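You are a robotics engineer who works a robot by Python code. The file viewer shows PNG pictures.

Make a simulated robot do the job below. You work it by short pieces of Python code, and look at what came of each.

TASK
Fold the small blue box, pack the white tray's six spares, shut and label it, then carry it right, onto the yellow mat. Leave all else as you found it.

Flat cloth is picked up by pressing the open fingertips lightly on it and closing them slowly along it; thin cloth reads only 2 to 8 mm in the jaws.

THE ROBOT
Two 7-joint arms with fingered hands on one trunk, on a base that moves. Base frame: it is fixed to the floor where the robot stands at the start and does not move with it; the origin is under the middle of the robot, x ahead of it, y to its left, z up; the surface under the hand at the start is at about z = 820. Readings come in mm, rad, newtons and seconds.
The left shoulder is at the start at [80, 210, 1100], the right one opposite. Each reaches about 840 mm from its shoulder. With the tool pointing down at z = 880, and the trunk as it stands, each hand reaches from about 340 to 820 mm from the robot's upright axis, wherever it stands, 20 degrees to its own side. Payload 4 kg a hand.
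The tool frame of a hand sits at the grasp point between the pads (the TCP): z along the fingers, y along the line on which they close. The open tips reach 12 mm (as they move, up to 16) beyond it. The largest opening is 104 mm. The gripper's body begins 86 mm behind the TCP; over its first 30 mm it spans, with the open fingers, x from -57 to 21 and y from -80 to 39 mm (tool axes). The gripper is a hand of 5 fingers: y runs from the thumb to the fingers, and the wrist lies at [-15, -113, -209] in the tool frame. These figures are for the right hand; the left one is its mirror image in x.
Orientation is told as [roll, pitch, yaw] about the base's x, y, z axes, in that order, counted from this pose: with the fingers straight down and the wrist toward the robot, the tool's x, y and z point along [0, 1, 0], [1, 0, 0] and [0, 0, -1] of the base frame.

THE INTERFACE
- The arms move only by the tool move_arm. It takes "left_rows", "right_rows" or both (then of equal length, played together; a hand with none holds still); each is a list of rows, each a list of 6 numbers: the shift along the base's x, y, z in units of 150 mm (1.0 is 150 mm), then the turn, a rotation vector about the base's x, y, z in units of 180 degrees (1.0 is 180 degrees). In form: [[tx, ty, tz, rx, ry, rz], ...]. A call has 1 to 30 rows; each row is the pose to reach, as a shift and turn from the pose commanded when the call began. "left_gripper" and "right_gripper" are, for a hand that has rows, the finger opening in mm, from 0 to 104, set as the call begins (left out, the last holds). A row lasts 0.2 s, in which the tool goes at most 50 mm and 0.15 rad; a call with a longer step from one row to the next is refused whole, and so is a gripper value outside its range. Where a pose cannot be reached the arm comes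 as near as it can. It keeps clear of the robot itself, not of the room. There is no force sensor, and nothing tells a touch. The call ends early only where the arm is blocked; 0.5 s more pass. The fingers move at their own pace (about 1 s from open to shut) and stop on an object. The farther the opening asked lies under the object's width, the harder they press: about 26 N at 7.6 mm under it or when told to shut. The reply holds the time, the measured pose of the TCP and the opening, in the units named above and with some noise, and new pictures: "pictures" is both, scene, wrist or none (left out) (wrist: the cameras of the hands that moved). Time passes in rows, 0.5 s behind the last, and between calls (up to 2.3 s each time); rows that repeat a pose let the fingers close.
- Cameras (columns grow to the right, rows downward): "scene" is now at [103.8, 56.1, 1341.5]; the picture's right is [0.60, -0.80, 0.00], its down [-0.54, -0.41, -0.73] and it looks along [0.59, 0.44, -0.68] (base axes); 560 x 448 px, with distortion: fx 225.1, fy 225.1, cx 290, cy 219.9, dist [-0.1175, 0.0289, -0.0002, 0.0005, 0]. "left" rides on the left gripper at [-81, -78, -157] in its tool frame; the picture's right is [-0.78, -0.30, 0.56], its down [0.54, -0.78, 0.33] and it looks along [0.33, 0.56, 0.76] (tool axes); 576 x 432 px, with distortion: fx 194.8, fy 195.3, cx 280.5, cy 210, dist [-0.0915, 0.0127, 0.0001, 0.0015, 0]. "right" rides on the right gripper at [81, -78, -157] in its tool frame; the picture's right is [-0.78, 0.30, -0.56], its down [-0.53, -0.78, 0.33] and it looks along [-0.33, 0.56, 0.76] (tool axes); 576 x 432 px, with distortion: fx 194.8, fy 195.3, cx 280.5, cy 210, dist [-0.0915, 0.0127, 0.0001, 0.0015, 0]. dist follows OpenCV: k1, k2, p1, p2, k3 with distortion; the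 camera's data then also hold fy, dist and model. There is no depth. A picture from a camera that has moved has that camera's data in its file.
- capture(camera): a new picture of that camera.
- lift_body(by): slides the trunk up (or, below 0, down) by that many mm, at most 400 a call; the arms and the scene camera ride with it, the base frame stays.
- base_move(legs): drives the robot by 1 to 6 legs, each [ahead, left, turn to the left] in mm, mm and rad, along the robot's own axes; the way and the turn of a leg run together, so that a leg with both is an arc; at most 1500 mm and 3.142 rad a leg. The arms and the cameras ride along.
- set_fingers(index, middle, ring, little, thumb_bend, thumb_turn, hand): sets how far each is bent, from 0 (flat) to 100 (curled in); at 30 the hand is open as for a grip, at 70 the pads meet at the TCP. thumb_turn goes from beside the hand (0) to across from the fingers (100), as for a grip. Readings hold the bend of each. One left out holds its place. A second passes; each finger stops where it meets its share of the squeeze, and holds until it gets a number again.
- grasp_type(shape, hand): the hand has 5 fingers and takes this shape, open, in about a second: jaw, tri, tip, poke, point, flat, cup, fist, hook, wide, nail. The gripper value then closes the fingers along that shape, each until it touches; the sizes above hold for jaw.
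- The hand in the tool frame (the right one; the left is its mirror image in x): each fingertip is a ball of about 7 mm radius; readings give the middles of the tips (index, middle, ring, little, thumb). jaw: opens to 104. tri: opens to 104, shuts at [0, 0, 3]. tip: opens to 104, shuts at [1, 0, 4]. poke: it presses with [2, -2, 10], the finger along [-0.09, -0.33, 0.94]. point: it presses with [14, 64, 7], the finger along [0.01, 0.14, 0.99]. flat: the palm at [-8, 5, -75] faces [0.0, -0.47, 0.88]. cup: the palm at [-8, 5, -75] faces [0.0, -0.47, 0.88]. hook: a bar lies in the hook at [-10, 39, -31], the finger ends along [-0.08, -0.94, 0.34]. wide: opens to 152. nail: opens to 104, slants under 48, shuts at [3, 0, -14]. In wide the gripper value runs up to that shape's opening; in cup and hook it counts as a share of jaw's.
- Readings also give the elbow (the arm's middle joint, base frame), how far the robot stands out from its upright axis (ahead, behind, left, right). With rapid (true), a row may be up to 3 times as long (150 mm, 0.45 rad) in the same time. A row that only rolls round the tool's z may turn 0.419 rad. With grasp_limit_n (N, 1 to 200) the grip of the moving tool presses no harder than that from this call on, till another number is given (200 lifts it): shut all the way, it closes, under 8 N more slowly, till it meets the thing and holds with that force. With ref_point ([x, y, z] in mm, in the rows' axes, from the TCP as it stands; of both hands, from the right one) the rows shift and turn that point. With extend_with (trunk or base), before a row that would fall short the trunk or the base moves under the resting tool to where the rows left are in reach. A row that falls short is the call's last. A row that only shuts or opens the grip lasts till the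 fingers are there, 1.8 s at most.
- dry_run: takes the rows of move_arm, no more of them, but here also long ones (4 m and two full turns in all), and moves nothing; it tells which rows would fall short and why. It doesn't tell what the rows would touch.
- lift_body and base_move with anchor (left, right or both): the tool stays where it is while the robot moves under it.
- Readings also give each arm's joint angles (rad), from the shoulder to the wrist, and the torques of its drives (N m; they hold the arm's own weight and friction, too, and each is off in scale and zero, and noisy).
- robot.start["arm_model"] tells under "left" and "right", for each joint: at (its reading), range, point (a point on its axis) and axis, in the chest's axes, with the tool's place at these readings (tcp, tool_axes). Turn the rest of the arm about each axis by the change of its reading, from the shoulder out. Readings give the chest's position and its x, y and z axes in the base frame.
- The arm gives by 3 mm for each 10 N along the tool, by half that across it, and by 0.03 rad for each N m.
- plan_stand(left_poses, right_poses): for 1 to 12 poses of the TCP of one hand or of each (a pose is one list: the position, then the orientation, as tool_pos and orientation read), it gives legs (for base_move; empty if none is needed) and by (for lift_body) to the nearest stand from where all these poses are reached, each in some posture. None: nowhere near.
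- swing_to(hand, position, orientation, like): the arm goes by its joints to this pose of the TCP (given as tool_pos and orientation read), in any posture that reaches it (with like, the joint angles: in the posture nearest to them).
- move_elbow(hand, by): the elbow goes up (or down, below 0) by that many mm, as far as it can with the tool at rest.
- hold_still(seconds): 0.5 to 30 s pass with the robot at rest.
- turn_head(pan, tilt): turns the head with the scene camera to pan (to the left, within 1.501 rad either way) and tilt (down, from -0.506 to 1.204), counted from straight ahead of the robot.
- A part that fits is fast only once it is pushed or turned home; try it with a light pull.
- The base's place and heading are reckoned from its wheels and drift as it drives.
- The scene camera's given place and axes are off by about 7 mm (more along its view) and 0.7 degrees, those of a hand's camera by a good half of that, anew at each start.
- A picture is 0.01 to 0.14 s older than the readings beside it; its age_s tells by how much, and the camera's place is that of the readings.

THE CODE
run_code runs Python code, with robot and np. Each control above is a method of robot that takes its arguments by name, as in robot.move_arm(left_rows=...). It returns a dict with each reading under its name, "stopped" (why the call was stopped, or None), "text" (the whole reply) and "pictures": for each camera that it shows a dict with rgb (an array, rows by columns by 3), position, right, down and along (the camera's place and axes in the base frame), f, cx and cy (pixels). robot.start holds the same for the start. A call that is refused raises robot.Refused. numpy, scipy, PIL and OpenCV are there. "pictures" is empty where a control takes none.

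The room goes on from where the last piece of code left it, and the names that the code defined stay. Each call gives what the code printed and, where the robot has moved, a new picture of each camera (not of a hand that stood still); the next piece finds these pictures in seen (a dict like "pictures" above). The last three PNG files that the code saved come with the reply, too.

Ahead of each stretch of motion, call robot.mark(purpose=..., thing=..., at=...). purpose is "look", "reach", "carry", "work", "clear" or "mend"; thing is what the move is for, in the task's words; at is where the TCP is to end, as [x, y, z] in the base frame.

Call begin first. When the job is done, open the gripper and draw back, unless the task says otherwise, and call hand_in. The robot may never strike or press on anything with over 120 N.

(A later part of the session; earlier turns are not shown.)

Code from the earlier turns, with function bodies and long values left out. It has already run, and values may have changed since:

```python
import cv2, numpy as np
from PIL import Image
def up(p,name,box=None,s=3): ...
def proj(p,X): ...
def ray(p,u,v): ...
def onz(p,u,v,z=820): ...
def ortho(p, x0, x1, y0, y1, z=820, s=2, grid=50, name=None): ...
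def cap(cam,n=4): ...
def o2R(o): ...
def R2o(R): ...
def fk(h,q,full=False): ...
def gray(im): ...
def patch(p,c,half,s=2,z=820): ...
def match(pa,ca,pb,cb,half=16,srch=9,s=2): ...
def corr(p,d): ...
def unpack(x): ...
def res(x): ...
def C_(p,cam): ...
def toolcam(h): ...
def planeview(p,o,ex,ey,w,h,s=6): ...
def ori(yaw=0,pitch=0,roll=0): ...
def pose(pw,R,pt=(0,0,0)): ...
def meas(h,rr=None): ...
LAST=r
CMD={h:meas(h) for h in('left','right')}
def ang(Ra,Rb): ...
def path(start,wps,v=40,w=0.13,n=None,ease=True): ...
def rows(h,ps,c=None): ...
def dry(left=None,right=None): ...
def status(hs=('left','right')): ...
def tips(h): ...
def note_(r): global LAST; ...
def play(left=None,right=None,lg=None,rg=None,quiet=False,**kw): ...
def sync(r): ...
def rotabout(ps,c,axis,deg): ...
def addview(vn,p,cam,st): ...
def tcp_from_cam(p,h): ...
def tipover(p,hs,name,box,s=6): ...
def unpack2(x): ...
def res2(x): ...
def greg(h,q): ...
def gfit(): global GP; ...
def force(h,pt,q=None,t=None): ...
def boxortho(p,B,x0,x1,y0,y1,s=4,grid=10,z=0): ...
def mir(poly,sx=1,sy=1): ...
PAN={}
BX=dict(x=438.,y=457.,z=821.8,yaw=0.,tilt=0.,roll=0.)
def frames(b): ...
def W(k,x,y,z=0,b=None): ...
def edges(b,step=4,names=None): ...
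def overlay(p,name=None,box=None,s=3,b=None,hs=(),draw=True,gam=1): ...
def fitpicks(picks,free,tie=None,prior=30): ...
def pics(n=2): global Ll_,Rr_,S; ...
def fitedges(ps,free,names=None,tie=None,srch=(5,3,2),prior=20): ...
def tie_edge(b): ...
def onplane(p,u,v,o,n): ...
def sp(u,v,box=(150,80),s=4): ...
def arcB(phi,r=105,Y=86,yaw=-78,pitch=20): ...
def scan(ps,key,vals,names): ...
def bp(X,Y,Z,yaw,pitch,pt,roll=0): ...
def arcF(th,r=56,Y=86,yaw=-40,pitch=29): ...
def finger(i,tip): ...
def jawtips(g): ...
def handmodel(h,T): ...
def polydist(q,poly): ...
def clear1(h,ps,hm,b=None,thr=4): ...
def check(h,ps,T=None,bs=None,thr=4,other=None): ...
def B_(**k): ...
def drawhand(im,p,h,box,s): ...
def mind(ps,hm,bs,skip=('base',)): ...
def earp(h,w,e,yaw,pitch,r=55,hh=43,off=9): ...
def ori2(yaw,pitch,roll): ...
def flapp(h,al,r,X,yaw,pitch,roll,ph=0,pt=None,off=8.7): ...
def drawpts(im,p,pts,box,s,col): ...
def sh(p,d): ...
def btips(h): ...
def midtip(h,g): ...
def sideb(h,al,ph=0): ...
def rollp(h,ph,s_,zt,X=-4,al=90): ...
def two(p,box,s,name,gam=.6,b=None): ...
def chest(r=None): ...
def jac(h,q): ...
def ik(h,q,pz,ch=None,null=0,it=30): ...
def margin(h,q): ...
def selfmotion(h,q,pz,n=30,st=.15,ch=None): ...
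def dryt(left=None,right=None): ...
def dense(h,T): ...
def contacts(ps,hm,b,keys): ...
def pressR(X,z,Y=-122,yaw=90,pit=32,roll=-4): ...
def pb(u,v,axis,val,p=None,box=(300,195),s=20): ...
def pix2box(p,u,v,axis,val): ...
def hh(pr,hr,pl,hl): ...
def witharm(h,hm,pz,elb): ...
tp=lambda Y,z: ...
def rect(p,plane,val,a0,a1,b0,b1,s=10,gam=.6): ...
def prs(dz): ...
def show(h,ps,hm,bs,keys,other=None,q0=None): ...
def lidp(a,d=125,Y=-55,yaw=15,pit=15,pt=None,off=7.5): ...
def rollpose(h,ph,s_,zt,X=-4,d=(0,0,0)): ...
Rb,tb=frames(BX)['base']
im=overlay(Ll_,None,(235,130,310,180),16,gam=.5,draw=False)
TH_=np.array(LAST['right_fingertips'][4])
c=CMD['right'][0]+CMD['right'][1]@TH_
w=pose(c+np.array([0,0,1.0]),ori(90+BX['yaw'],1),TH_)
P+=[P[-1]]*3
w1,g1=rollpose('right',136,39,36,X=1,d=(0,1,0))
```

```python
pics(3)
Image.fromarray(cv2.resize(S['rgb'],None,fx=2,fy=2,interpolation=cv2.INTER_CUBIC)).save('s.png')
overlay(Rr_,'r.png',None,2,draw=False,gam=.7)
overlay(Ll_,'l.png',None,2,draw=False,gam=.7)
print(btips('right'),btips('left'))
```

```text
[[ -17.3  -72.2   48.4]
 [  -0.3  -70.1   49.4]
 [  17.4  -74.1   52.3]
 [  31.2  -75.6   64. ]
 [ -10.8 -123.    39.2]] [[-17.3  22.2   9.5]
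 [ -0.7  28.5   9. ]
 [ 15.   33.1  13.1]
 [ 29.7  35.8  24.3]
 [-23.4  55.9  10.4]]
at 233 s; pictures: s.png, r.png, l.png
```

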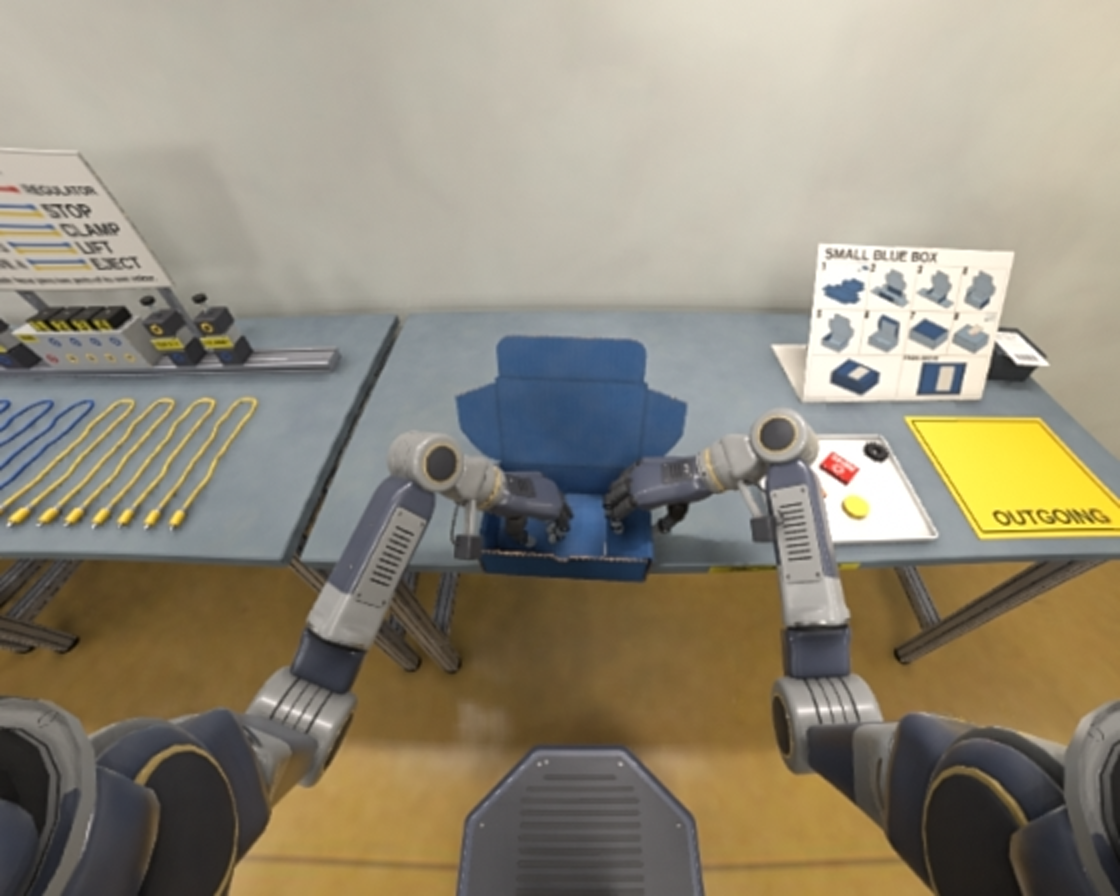

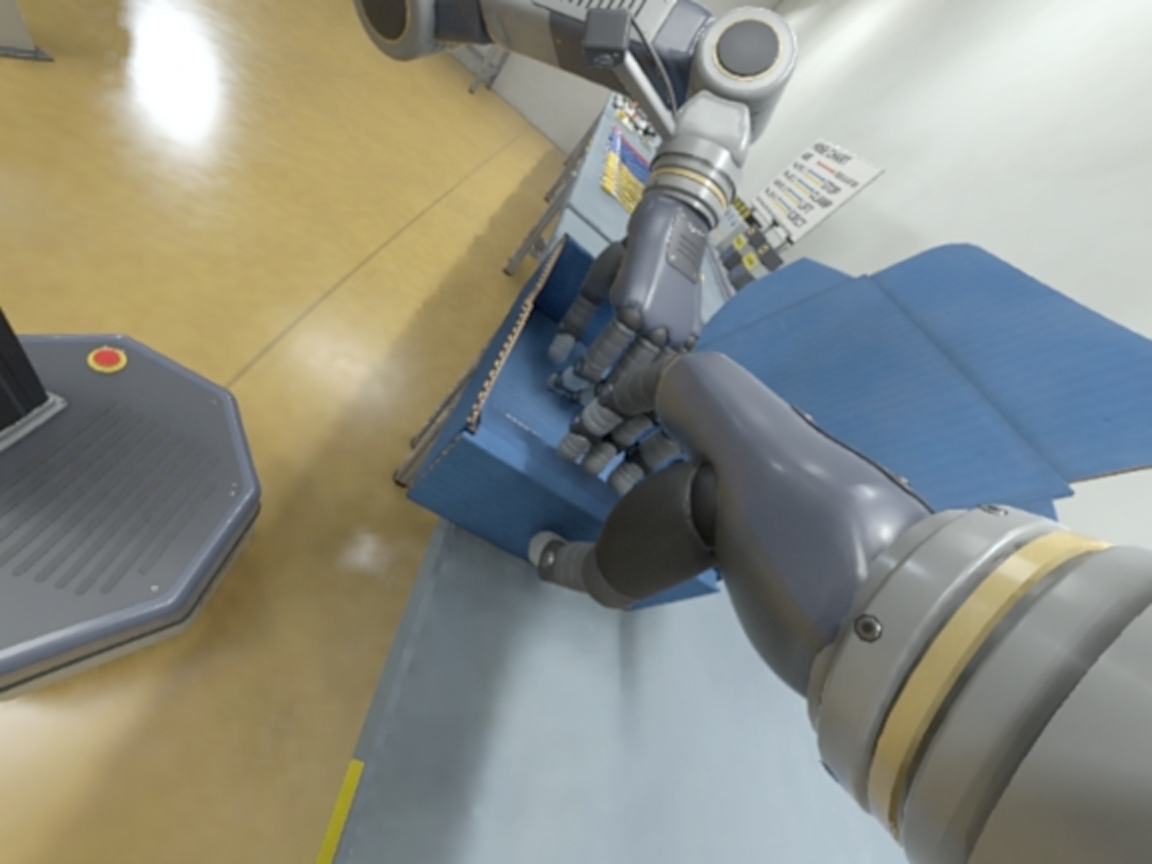

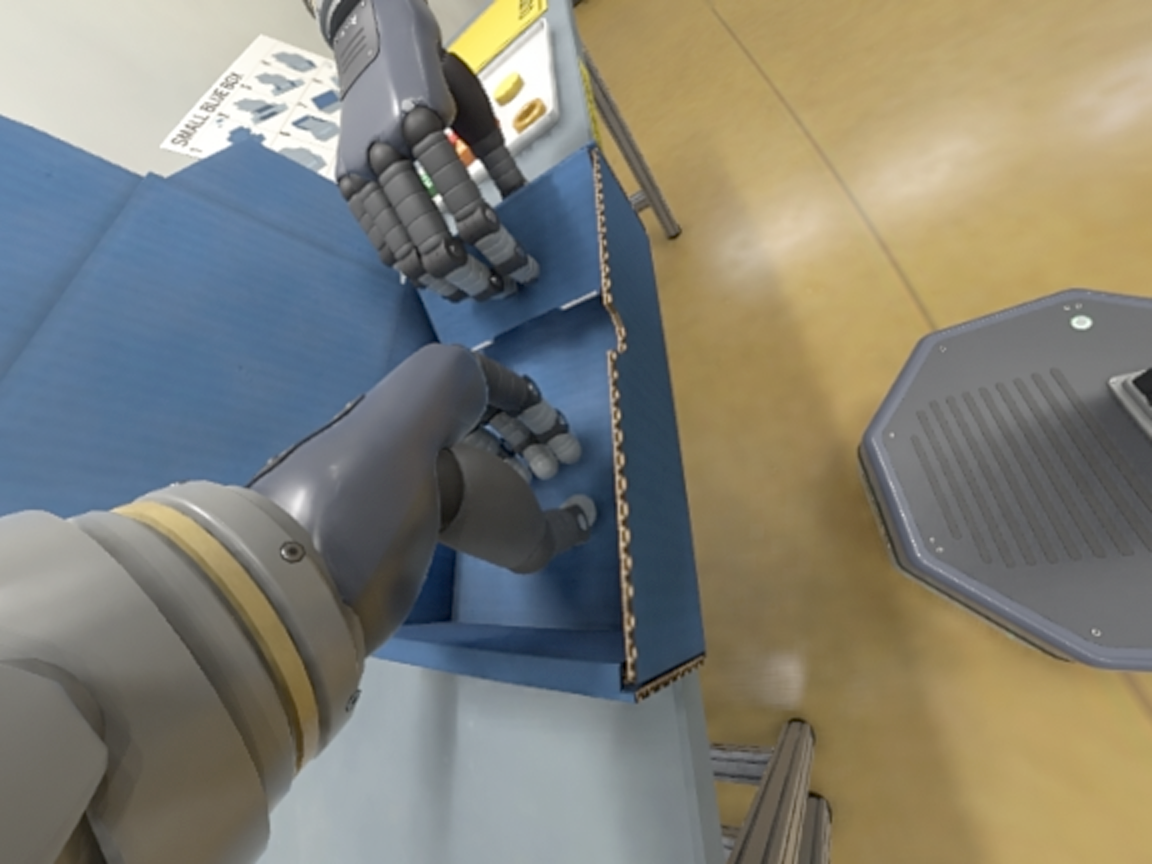

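```python
Rb,tb=frames(BX)['base']
for ph in (130,140,150,160,168,175,180):
    for s_,zt in((33,35),):
        f,g,pit=rollp('right',ph,s_,zt,1); p,g=rollpose('right',ph,s_,zt,1)
        print(ph,f.round(1),round(g,1),round(pit,1),((p[0]-tb)@Rb).round(1))
print(((CMD['right'][0]-tb)@Rb).round(1))
print(force('right',[0,0,0]),force('left',[0,0,0]))
```

```text
130 [  1.  -78.6  55.1] 34.6 23.9 [ -10.  -102.6   49.3]
140 [  1.  -81.5  49.4] 29.9 18.7 [ -10.  -103.6   46.4]
150 [  1.  -85.2  44.4] 24.9 13.6 [ -10.  -105.1   43.8]
160 [  1.  -89.7  40.1] 19.6 8.4 [ -10.  -107.    41.6]
168 [  1.  -93.8  37.2] 15.3 4.2 [ -10.  -108.7   40. ]
175 [  1.  -97.7  35.3] 11.3 0.7 [ -10.  -110.4   39. ]
180 [   1.  -100.5   34.5] 8.5 -1.2 [ -10.  -111.7   38.5]
[ -9.4 -99.1  46. ]
(array([ 0.6, -0.4,  0.6]), array([ 0.36, -0.02, -0.17, -0.28,  0.08,  0.  , -0.11])) (array([ 0.2, -1.7, 20.7]), array([-0.24, -0.32,  0.47,  0.17, -0.08,  0.01,  0.26]))
at 233 s; pictures: none, as the robot has not moved
```

```python
p1,g1=rollpose('right',150,33,35,1,d=(0,0,1)); p2,g2=rollpose('right',172,33,35,1,d=(0,0,1.5))
robot.mark(purpose='mend',thing='right side wall of the blue box',at=p2[0].round().tolist())
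play(right=path(CMD['right'],[p1],n=2),rg=g1,grasp_limit_n=16,quiet=True)
print(btips('right'),force('right',[0,0,0]))
play(right=path(CMD['right'],[p2],n=2)+[p2],rg=0,grasp_limit_n=16)
print(btips('right'),force('right',[0,0,0]),force('left',[0,0,0]))
pics(3)
overlay(Ll_,'l.png',(160,50,340,220),6,draw=False,gam=.6)
overlay(Rr_,'r.png',(180,140,400,330),5,draw=False,gam=.6)
```

```text
[[ -16.3  -85.8   46. ]
 [   0.7  -83.3   45.9]
 [  16.6  -86.6   47.5]
 [  32.1  -87.3   60.5]
 [ -11.2 -121.6   37.6]] (array([ 0.2, -1.4, -1.2]), array([-0.29,  0.76, -0.24, -0.67, -0.01, -0.08, -0.01]))
right tcp [451.4 363.5 865.4] err [0.8 3.2 2.7] rot [0.1 0.1 0. ] gap 21.5 q [0.284, 0.492, -0.379, 1.545, 0.881, -1.785, -1.148] elb [197.9, 197.2, 928.8]
[[ -15.   -90.1   40.6]
 [   1.6  -89.    42. ]
 [  17.4  -90.    43.9]
 [  32.8  -90.7   55.6]
 [ -10.7 -119.7   41.7]] (array([0.1, 2.6, 2.8]), array([-0.56,  0.7 , -0.16, -0.48, -0.05, -0.08, -0.02])) (array([ 0.9, -2.9, 20.1]), array([-0.2 , -0.36,  0.52,  0.14, -0.07,  0.01,  0.25]))
at 236 s; pictures: scene, right, l.png, r.png
```

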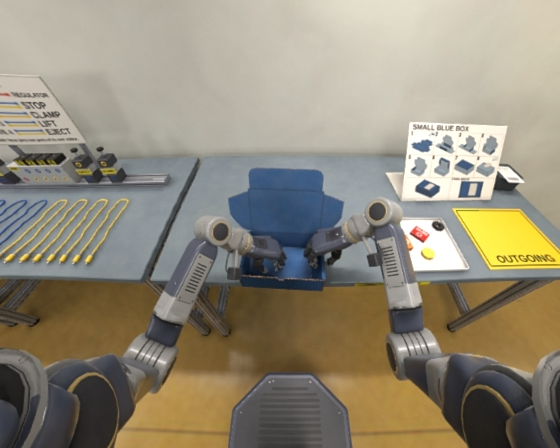

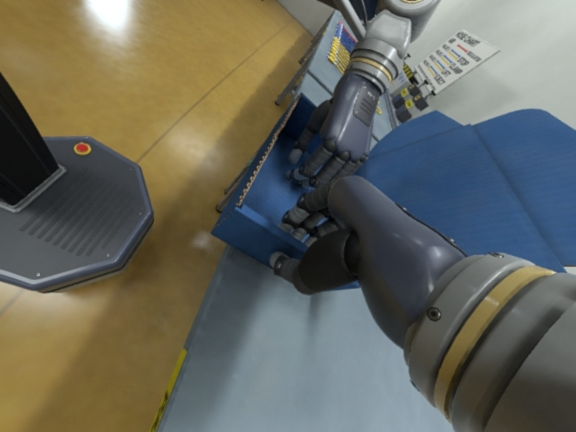

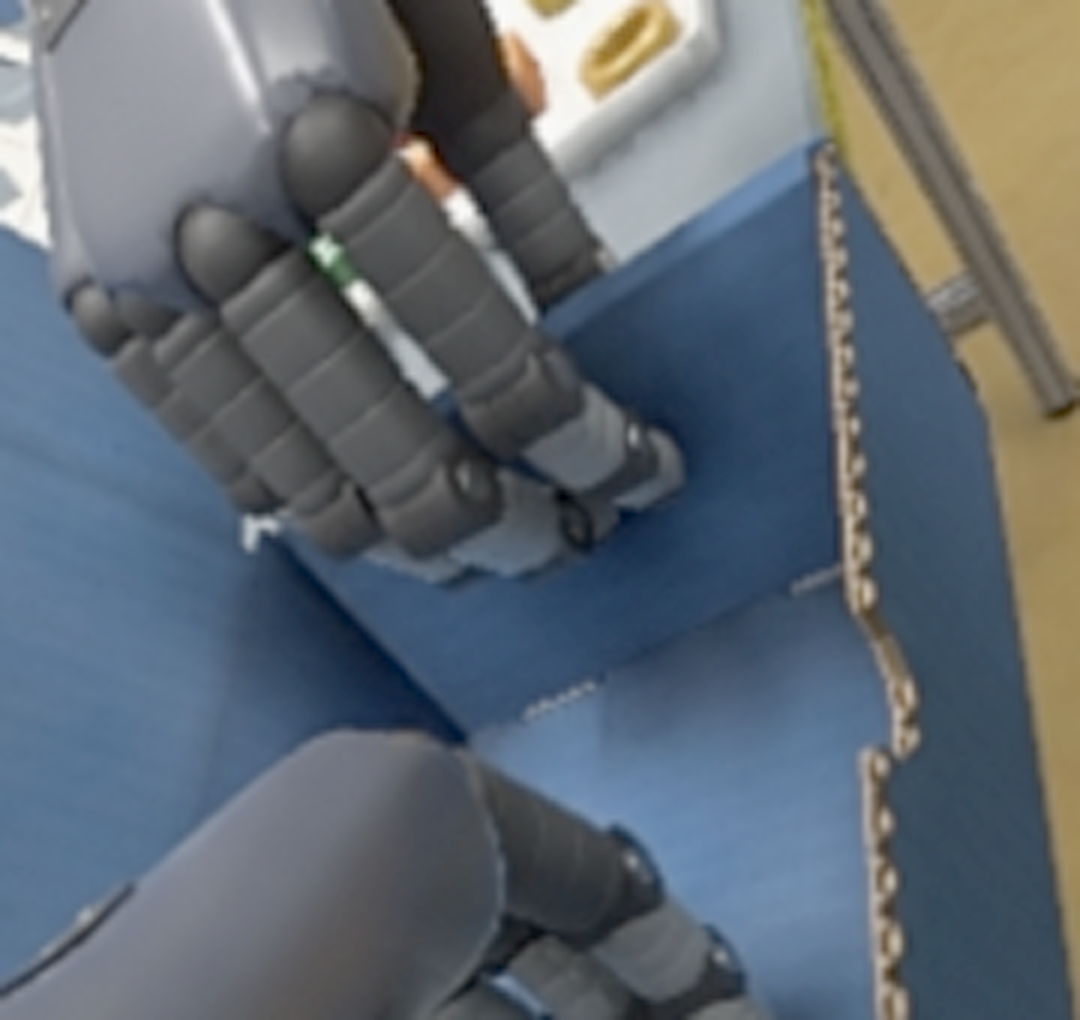

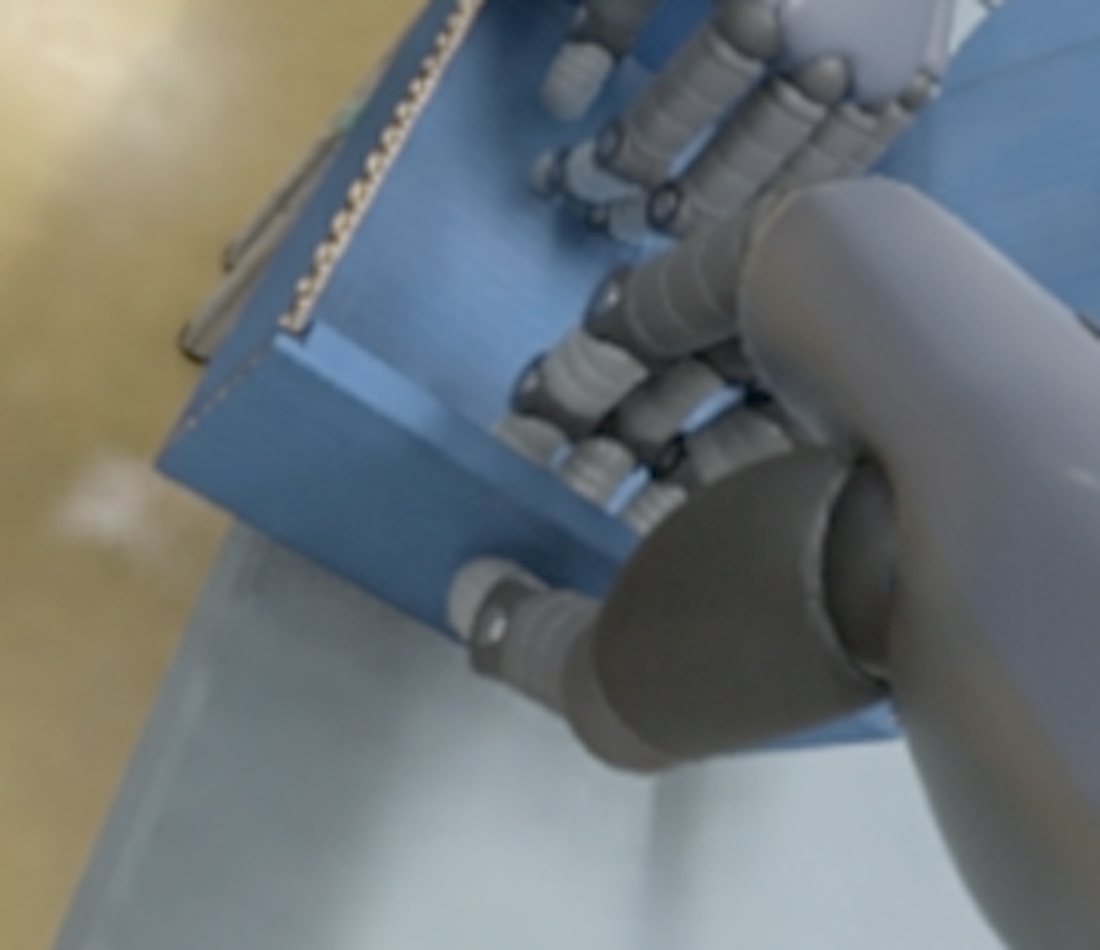

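```python
pics(4)
BX.update(oR=92,sR=75,iR=85)
fitedges([S,Rr_,Ll_],['x','y','yaw','F','B','oR','sR','iR','lid'],srch=(4,3,2))
two(Ll_,(190,60,330,200),5,'l.png')
two(Rr_,(190,170,380,310),4,'r.png')
print(btips('right'))
for k in PAN: print(k,PAN[k][:3] if k in('oR','sR','iR','eBR','eFR','B','F') else '', np.array(PAN[k][3]).round(1).tolist() if k in('oR','sR','iR','eBR','B','F') else '')
```

```text
{'x': 467.0, 'y': 469.4, 'yaw': -3.2, 'F': 88.0, 'B': 83.8, 'oR': 91.0, 'sR': 79.5, 'iR': 78.6, 'lid': -8.8} med 0.3 1998
[[ -15.2  -90.3   40.6]
 [   1.4  -89.1   42. ]
 [  17.3  -90.1   43.9]
 [  32.7  -90.8   55.6]
 [ -10.8 -119.9   41.7]]
base  
F ('base', (-74.3, 0), (0, 1)) [[-74.3, 112.5], [-142.5, 112.5], [-142.5, 10.0], [-135.4, 7.0], [-132.5, 0.0], [-135.4, -7.0], [-142.5, -10.0], [-142.5, -112.5], [-74.3, -112.5]]
B ('base', (74.3, 0), (0, -1)) [[74.3, 112.5], [142.5, 112.5], [142.5, -112.5], [74.3, -112.5]]
lid  
T  
eFL  
eBL  
oL  
sL  
iL  
dL  
eFR ('F', (0, -112.5), (-1, 0)) 
eBR ('B', (0, -112.5), (-1, 0)) [[77.5, -112.5], [77.5, -178.5], [81.5, -182.5], [124.0, -182.5], [137.0, -160.0], [140.0, -112.5]]
oR ('base', (0, -115.5), (-1, 0)) [[-75.5, -115.5], [-75.5, -184.0], [75.5, -184.0], [75.5, -115.5]]
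sR ('oR', (0, -184), (-1, 0)) [[-71.5, -184.0], [-71.5, -191.0], [71.5, -191.0], [71.5, -184.0]]
iR ('sR', (0, -191), (-1, 0)) [[-71.5, -191.0], [-69.5, -257.0], [-54.0, -257.0], [-52.0, -260.0], [-27.0, -260.0], [-25.0, -257.0], [25.0, -257.0], [27.0, -260.0], [52.0, -260.0], [54.0, -257.0], [69.5, -257.0], [71.5, -191.0]]
dR  
at 236 s; pictures: l.png, r.png
```

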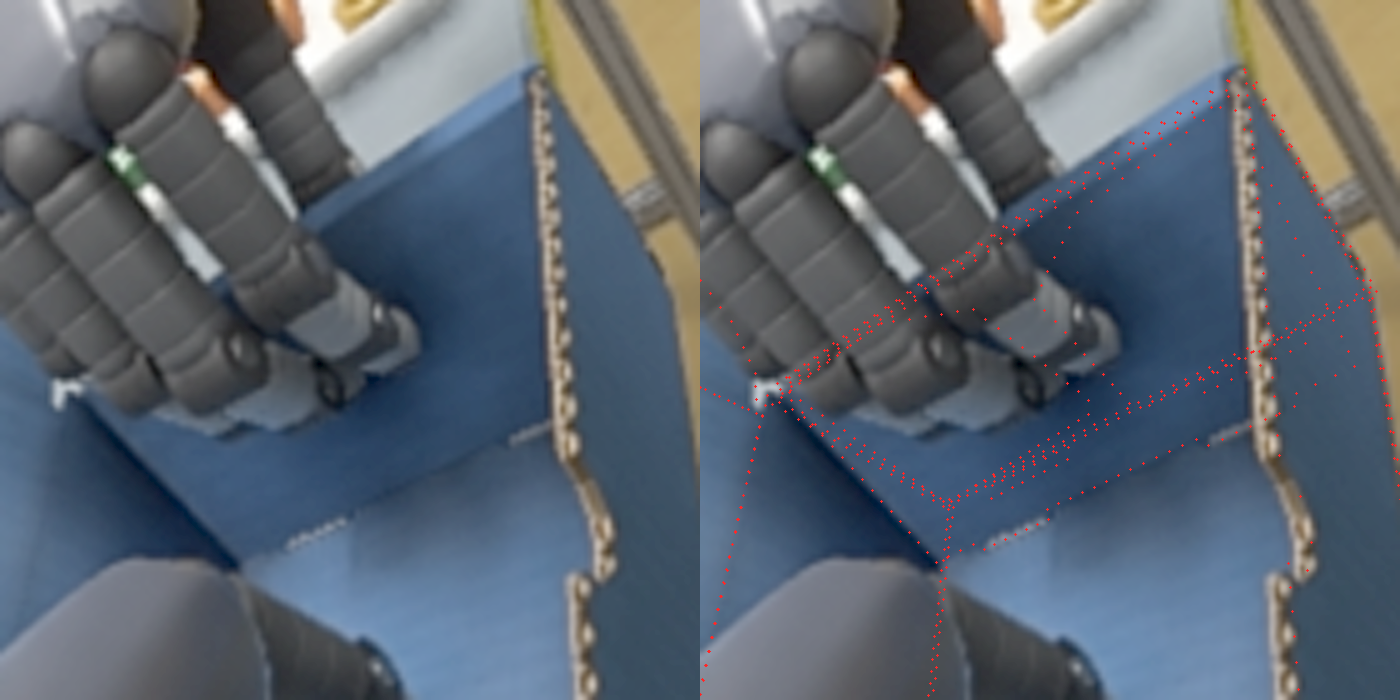

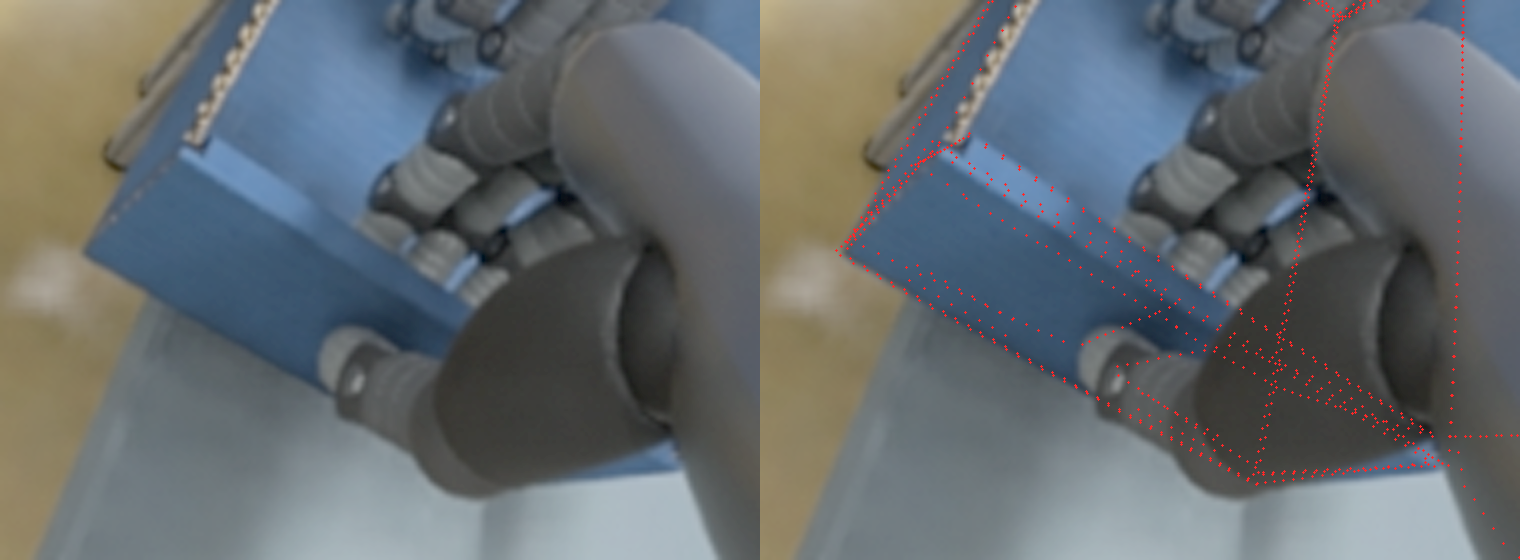

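```python
print(PAN['T'][3], PAN['lid'][3], PAN['dL'][3], PAN['dL'][:3])
Rb,tb=frames(BX)['base']
def box_(p): return ((np.array(p)-tb)@Rb).round(1)
for B,l in((83.8,-8.8),(87,-4),(90,2),(90,6)):
    print(B,l,box_(W('T',349,50,-2,B_(B=B,lid=l))))
print(LAST['left_fingertips'],LAST['left_joint angles'])
```

```text
[(288, 100.5), (329, 99.5), (343, 94), (349, 80), (349, -80), (343, -94), (329, -99.5), (288, -100.5)] [(142.5, 104.5), (288, 104.5), (288, -104.5), (142.5, -104.5)] [(144, 104.5), (147, 118), (157, 132), (172, 144), (207, 163.5), (260, 163.5), (281, 104.5)] ('lid', (0, 104.5), (1, 0))
83.8 -8.8 [136.1  50.  266. ]
87 -4 [104.   50.  271.9]
90 2 [ 68.1  50.  273.6]
90 6 [ 53.7  50.  272.7]
[[-6.6, 18.8, 3.0], [11.1, 18.5, 3.5], [27.4, 19.5, -0.5], [42.2, 22.1, -11.7], [-1.7, -14.0, 1.3]] [0.532, 0.471, -0.852, 1.599, 0.867, -1.461, -0.836]
at 236 s; pictures: none, as the robot has not moved
```

```python
TL=np.array(LAST['left_fingertips']); IX=TL[0]
def hookp(X,Z,yaw=-70,pit=35,Y=55): return bp(X,Y,Z,yaw,pit,IX)
for yaw,pit in((-70,30),(-60,40),(-75,45),(-50,45)):
    w=[sh(CMD['left'],(0,0,45)),bp(-10,40,120,-70,8,IX),hookp(75,280,yaw,pit),hookp(130,292,yaw,pit),hookp(157,272,yaw,pit),hookp(157,250,yaw,pit)]
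    pl=path(CMD['left'],w,v=38,w=.11)
    print(yaw,pit,len(pl),dryt(left=pl))
    check('left',pl,thr=3,other=([CMD['right']],None))
    hm=handmodel('left',TL)
    for X,B,l in((145,83.8,-8.8),(112,87,-4),(76,90,2)):
        print('  ',contacts(hookp(X,250+(145-X)*.1,yaw,pit),hm,B_(B=B,lid=l),['T','dL','lid']))
hr=handmodel('right',LAST['right_fingertips'])
print(contacts(CMD['right'],hr,B_(B=90,lid=6),['T','dR','lid','B']))
```

```text
-70 30 13 every row is in reach
   {'T': ('thP', -5.5, [134.0, 98.0, 246.0]), 'dL': ('thTIP', 37.2, [140.0, 84.0, 235.0]), 'lid': ('thTIP', 25.8, [140.0, 84.0, 235.0])}
   {'T': ('thP', -8.8, [101.0, 98.0, 250.0]), 'dL': ('thTIP', 32.7, [107.0, 84.0, 238.0]), 'lid': ('thTIP', 20.5, [107.0, 84.0, 238.0])}
   {'T': ('thD', -8.5, [68.0, 91.0, 248.0]), 'dL': ('thTIP', 33.2, [71.0, 84.0, 242.0]), 'lid': ('thTIP', 20.9, [71.0, 84.0, 242.0])}
-60 40 14 every row is in reach
l 11 {'T': ('thTIP', 1.8)}
l 12 {'T': ('thP', -3.6)}
l 13 {'T': ('thP', -3.9)}
   {'T': ('thP', -10.0, [128.0, 95.0, 239.0]), 'dL': ('thP', 30.8, [128.0, 95.0, 239.0]), 'lid': ('thTIP', 19.9, [136.0, 80.0, 230.0])}
   {'T': ('thD', -8.4, [99.0, 87.0, 238.0]), 'dL': ('thP', 28.8, [95.0, 95.0, 242.0]), 'lid': ('thTIP', 14.8, [103.0, 80.0, 234.0])}
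   {'T': ('thTIP', -7.2, [67.0, 80.0, 237.0]), 'dL': ('thTIP', 31.4, [67.0, 80.0, 237.0]), 'lid': ('thTIP', 16.1, [67.0, 80.0, 237.0])}
-75 45 14 every row is in reach
l 11 {'T': ('thTIP', -2.9)}
   {'T': ('thP', 0.3, [136.0, 107.0, 239.0]), 'dL': ('thP', 31.4, [139.0, 97.0, 235.0]), 'lid': ('thTIP', 23.2, [143.0, 80.0, 228.0])}
   {'T': ('thP', -3.1, [106.0, 97.0, 238.0]), 'dL': ('thP', 26.5, [106.0, 97.0, 238.0]), 'lid': ('thTIP', 16.2, [110.0, 80.0, 231.0])}
   {'T': ('thP', -8.3, [70.0, 97.0, 242.0]), 'dL': ('thP', 27.2, [70.0, 97.0, 242.0]), 'lid': ('thTIP', 14.4, [74.0, 80.0, 235.0])}
-50 45 15 every row is in reach
l 13 {'T': ('thP', -9.4)}
l 14 {'T': ('thP', -9.6)}
   {'T': ('thD', -6.9, [127.0, 83.0, 232.0]), 'dL': ('thP', 27.7, [122.0, 90.0, 235.0]), 'lid': ('thTIP', 16.3, [133.0, 77.0, 228.0])}
   {'T': ('thTIP', -6.5, [100.0, 77.0, 231.0]), 'dL': ('thP', 27.3, [89.0, 90.0, 238.0]), 'lid': ('thTIP', 11.8, [100.0, 77.0, 231.0])}
   {'T': ('thTIP', -4.1, [64.0, 77.0, 235.0]), 'dL': ('thD', 32.1, [58.0, 83.0, 238.0]), 'lid': ('thTIP', 14.4, [64.0, 77.0, 235.0])}
{'T': ('cuff', 65.4, [5.0, -167.0, 168.0]), 'dR': ('palm', 19.5, [33.0, -107.0, 119.0]), 'lid': ('palm', 19.6, [33.0, -107.0, 119.0]), 'B': ('litM', 33.6, [32.0, -80.0, 73.0])}
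at 236 s; pictures: scene
```

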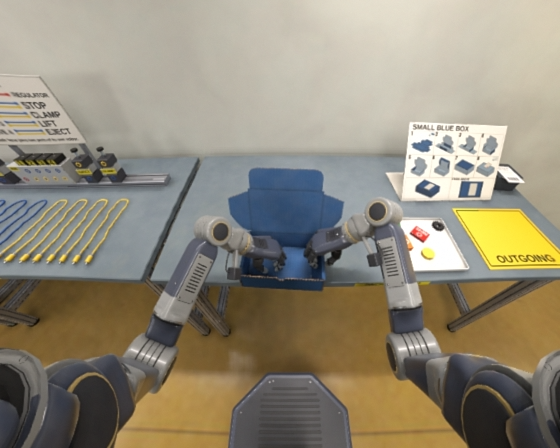

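```python
GH=70
TH=jawtips(GH)*[-1,1,1]; IX=TH[0]
def hookp(X,Z,yaw=-25,pit=35,Y=40): return bp(X,Y,Z,yaw,pit,IX)
hm=handmodel('left',TH)
for yaw,pit in((-25,30),(-35,25),(-25,45),(-40,35)):
    w=[sh(CMD['left'],(0,0,50)),bp(-12,40,130,-65,6,[0,0,0]),hookp(70,275,yaw,pit),hookp(125,293,yaw,pit),hookp(151,275,yaw,pit),hookp(153,253,yaw,pit)]
    pl=path(CMD['left'],w,v=38,w=.11)
    pull=path(pl[-1],[hookp(112,259,yaw,pit),hookp(80,260,yaw,pit)],v=16)
    print(yaw,pit,len(pl),dryt(left=pl+pull))
    check('left',pl,T=TH,thr=3,other=([CMD['right']],None))
    for X,Z,B,l in((147,253,83.8,-8.8),(113,259,87,-4),(76,260,90,2)):
        print('  ',contacts(hookp(X,Z,yaw,pit),hm,B_(B=B,lid=l),['T','dL','lid']))
```

```text
-25 30 16 every row is in reach
   {'T': ('idxM', 2.8, [145.0, 41.0, 272.0]), 'dL': ('thTIP', 38.1, [82.0, 77.0, 212.0]), 'lid': ('thTIP', 29.1, [82.0, 77.0, 212.0])}
   {'T': ('idxM', 1.3, [111.0, 41.0, 278.0]), 'dL': ('thTIP', 47.7, [48.0, 77.0, 218.0]), 'lid': ('thTIP', 39.8, [48.0, 77.0, 218.0])}
   {'T': ('idxD', -0.3, [75.0, 40.0, 269.0]), 'dL': ('thTIP', 57.8, [11.0, 77.0, 219.0]), 'lid': ('idxTIP', 39.9, [76.0, 40.0, 260.0])}
-35 25 14 every row is in reach
   {'T': ('idxD', 4.2, [147.0, 40.0, 262.0]), 'dL': ('thTIP', 30.5, [87.0, 90.0, 219.0]), 'lid': ('thTIP', 26.3, [87.0, 90.0, 219.0])}
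   {'T': ('idxD', 2.1, [113.0, 40.0, 268.0]), 'dL': ('thTIP', 40.7, [53.0, 90.0, 225.0]), 'lid': ('thTIP', 36.6, [53.0, 90.0, 225.0])}
   {'T': ('idxTIP', 0.4, [76.0, 40.0, 260.0]), 'dL': ('thTIP', 51.1, [16.0, 90.0, 226.0]), 'lid': ('idxTIP', 39.9, [76.0, 40.0, 260.0])}
-25 45 18 every row is in reach
   {'T': ('idxM', -1.5, [141.0, 43.0, 271.0]), 'dL': ('thTIP', 30.9, [94.0, 71.0, 194.0]), 'lid': ('thTIP', 13.0, [94.0, 71.0, 194.0])}
   {'T': ('idxM', -2.7, [107.0, 43.0, 277.0]), 'dL': ('thTIP', 39.2, [60.0, 71.0, 200.0]), 'lid': ('thTIP', 25.9, [60.0, 71.0, 200.0])}
   {'T': ('idxM', -3.7, [70.0, 43.0, 278.0]), 'dL': ('thTIP', 48.9, [23.0, 71.0, 201.0]), 'lid': ('thTIP', 38.5, [23.0, 71.0, 201.0])}
-40 35 15 every row is in reach
   {'T': ('idxM', 1.8, [144.0, 42.0, 272.0]), 'dL': ('thTIP', 17.6, [97.0, 90.0, 206.0]), 'lid': ('thTIP', 13.2, [97.0, 90.0, 206.0])}
   {'T': ('idxM', 0.3, [110.0, 42.0, 278.0]), 'dL': ('thTIP', 27.6, [63.0, 90.0, 212.0]), 'lid': ('thTIP', 24.4, [63.0, 90.0, 212.0])}
   {'T': ('idxM', -0.8, [73.0, 42.0, 279.0]), 'dL': ('thTIP', 38.4, [26.0, 90.0, 213.0]), 'lid': ('thTIP', 35.2, [26.0, 90.0, 213.0])}
at 236 s; pictures: scene
```

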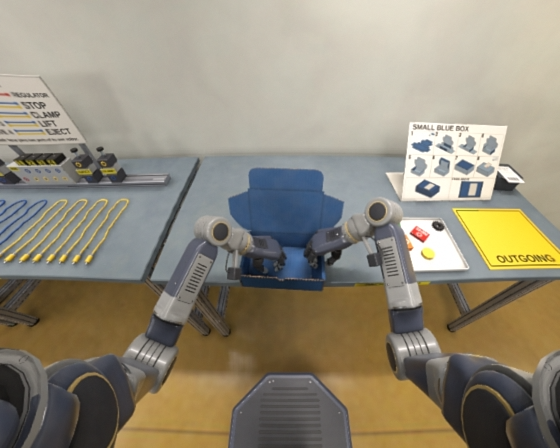

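```python
yaw,pit=-35,25
pe,ge=rollpose('right',140,33,36,1,d=(0,0,1))
robot.mark(purpose='mend',thing='back wall of the blue box',at=hookp(80,260,yaw,pit)[0].round().tolist())
c=CMD['left']
play(right=path(CMD['right'],[pe],n=2),left=[c,c,sh(c,(0,0,14)),sh(c,(0,0,50))],rg=ge+1,quiet=True)
w=[bp(-12,40,130,-65,6,[0,0,0]),hookp(70,275,yaw,pit),hookp(125,293,yaw,pit),hookp(151,275,yaw,pit),hookp(153,253,yaw,pit)]
pl=path(CMD['left'],w,v=38,w=.11)
pull=path(pl[-1],[hookp(112,259,yaw,pit),hookp(84,260,yaw,pit)],v=16)
play(left=pl+pull,lg=GH)
pics(3)
BX.update(B=89,lid=0,oR=88,sR=60,iR=80)
fitedges([S,Rr_,Ll_],['x','y','yaw','F','B','oR','sR','iR','lid','T'],srch=(6,4,2))
two(S,(190,110,400,310),3,'s.png')
two(Rr_,(190,100,576,330),2,'r.png')
overlay(Ll_,'l.png',None,2,gam=.7)
print(btips('right'),force('right',[0,0,0]))
```

```text
left tcp [ 523.9  535.2 1066.4] err [-0.6  1.  -2.5] rot [-0.1 -0.   0. ] gap 70.6 q [0.461, 0.712, -0.557, 1.955, 0.773, -1.419, -0.112] elb [234.1, 753.4, 962.0]
{'x': 467.9, 'y': 472.6, 'yaw': -3.4, 'F': 88.0, 'B': 88.6, 'oR': 88.2, 'sR': 30.0, 'iR': 108.2, 'lid': 3.1, 'T': 1.1} med 0.33 2661
[[ -16.6  -88.1   49.8]
 [   0.1  -87.3   50.7]
 [  15.7  -87.7   53.1]
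 [  32.8  -91.4   64.8]
 [ -11.6 -123.8   41.1]] (array([-0.4, -0.2, -0.1]), array([-0.04,  0.14, -0.07, -0.11,  0.  , -0.02, -0.05]))
at 242 s; pictures: scene, right, left, s.png, r.png, l.png
```

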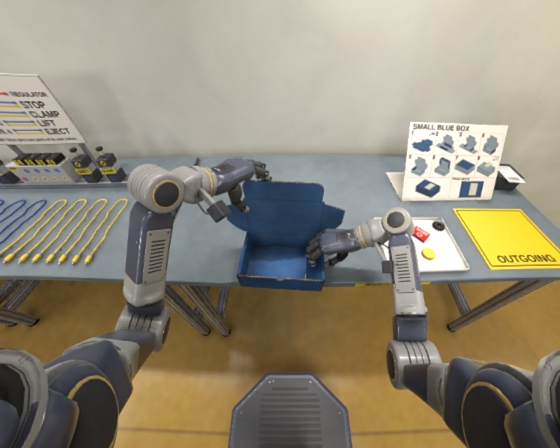

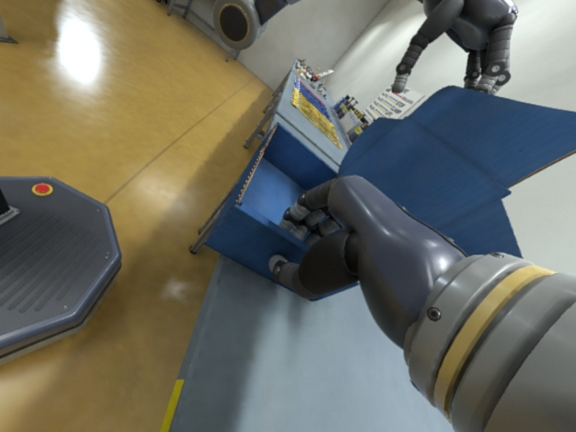

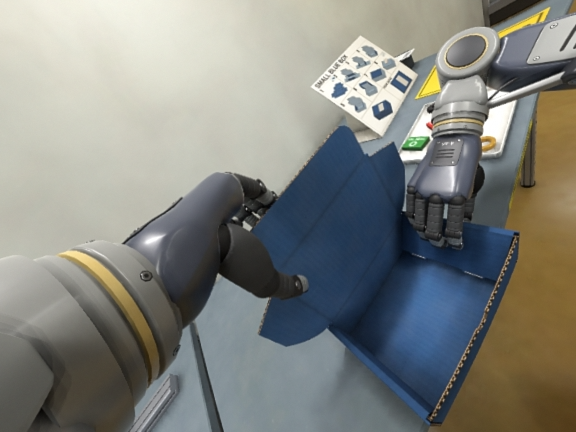

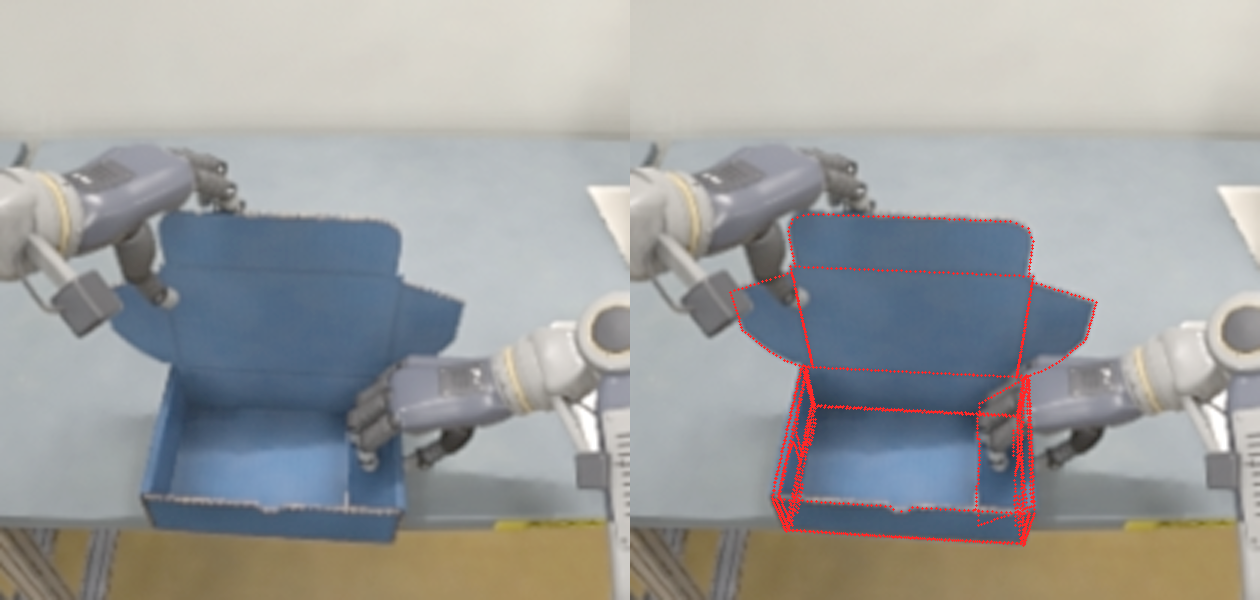

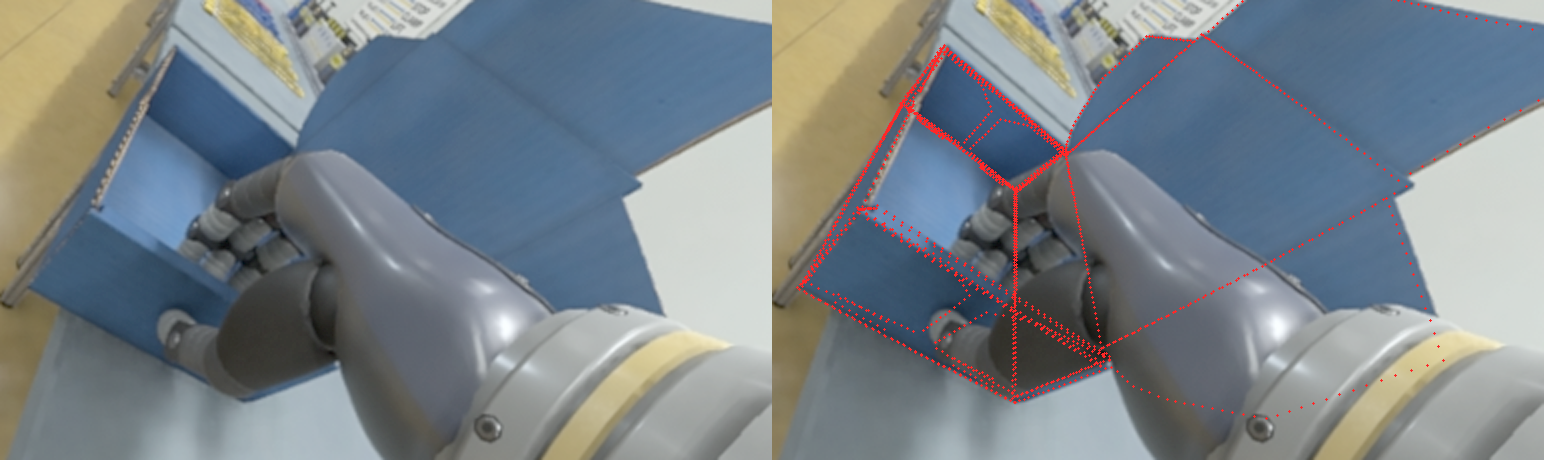

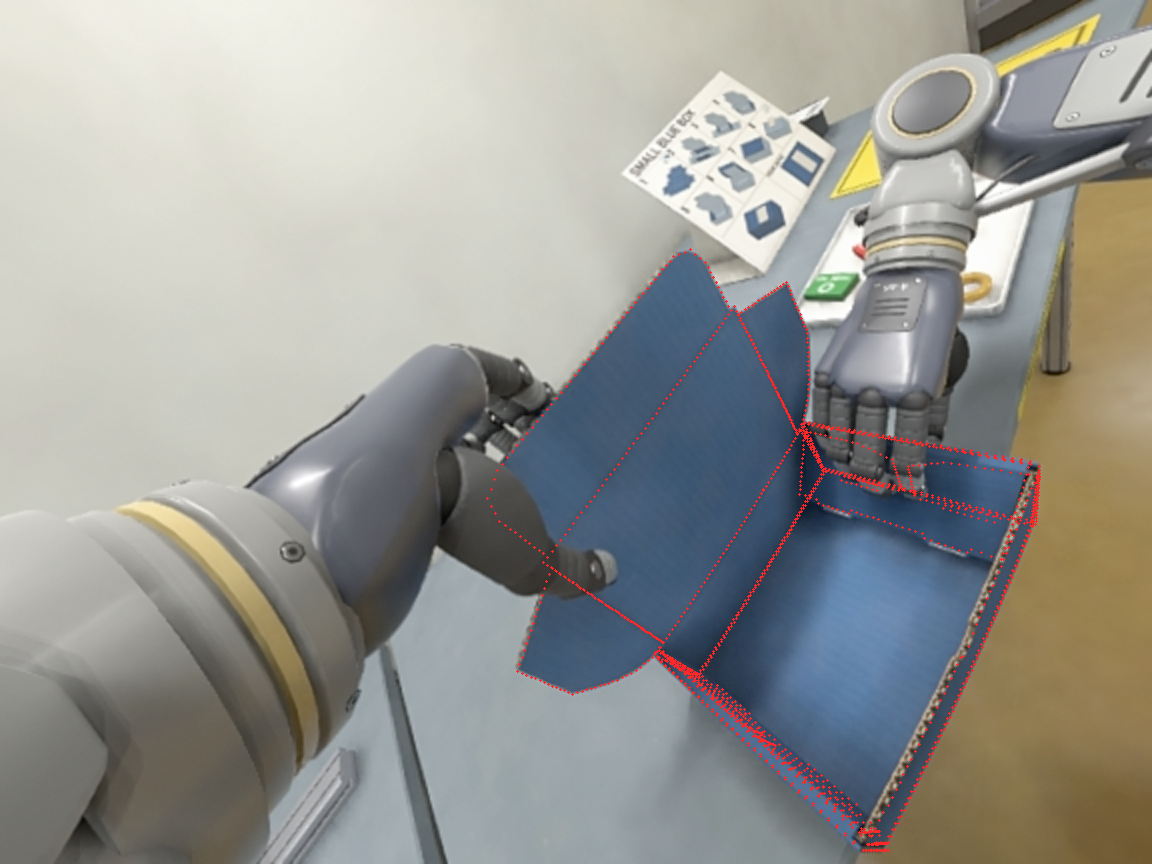

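```python
BX.update(sR=68,iR=78)
p2,g2=rollpose('right',172,35,34,1,d=(0,0,1.0))
robot.mark(purpose='work',thing='right side wall of the blue box',at=p2[0].round().tolist())
pl=path(CMD['left'],[hookp(72,259,-35,25)],n=2)
play(left=pl,right=path(CMD['right'],[p2],n=3)+[p2],rg=0,grasp_limit_n=16)
pics(3)
BX.update(oR=91,sR=82,iR=85,lid=6,B=89.5)
fitedges([S,Rr_,Ll_],['x','y','yaw','F','B','oR','sR','iR','lid','T'],srch=(5,3,2))
print(btips('right'),force('right',[0,0,0]))
two(Ll_,(390,190,530,300),5,'l.png')
two(Rr_,(190,170,380,310),4,'r.png')
```

```text
left tcp [ 511.6  537.8 1066.6] err [-2.  -0.1 -1.3] rot [0.  0.1 0.1] gap 69.7 q [0.475, 0.689, -0.557, 1.993, 0.773, -1.44, -0.11] elb [228.9, 754.4, 957.0]
right tcp [451.5 366.3 866.2] err [0.2 2.3 5.5] rot [ 0.4 -0.3  0.2] gap 21.9 q [0.271, 0.499, -0.387, 1.56, 0.855, -1.792, -1.127] elb [201.0, 201.7, 926.9]
{'x': 464.0, 'y': 475.1, 'yaw': -1.6, 'F': 91.2, 'B': 88.9, 'oR': 89.4, 'sR': 86.0, 'iR': 86.4, 'lid': 4.7, 'T': 1.5} med 0.38 2581
[[ -14.9  -92.6   41.2]
 [   1.9  -91.    41.5]
 [  18.1  -91.9   44.8]
 [  33.4  -93.1   57.1]
 [  -9.9 -120.7   42.5]] (array([-0.1,  4.9, 10.6]), array([-0.73,  0.53,  0.01, -0.23, -0.08, -0.09, -0.11]))
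at 244 s; pictures: scene, right, left, l.png, r.png
```

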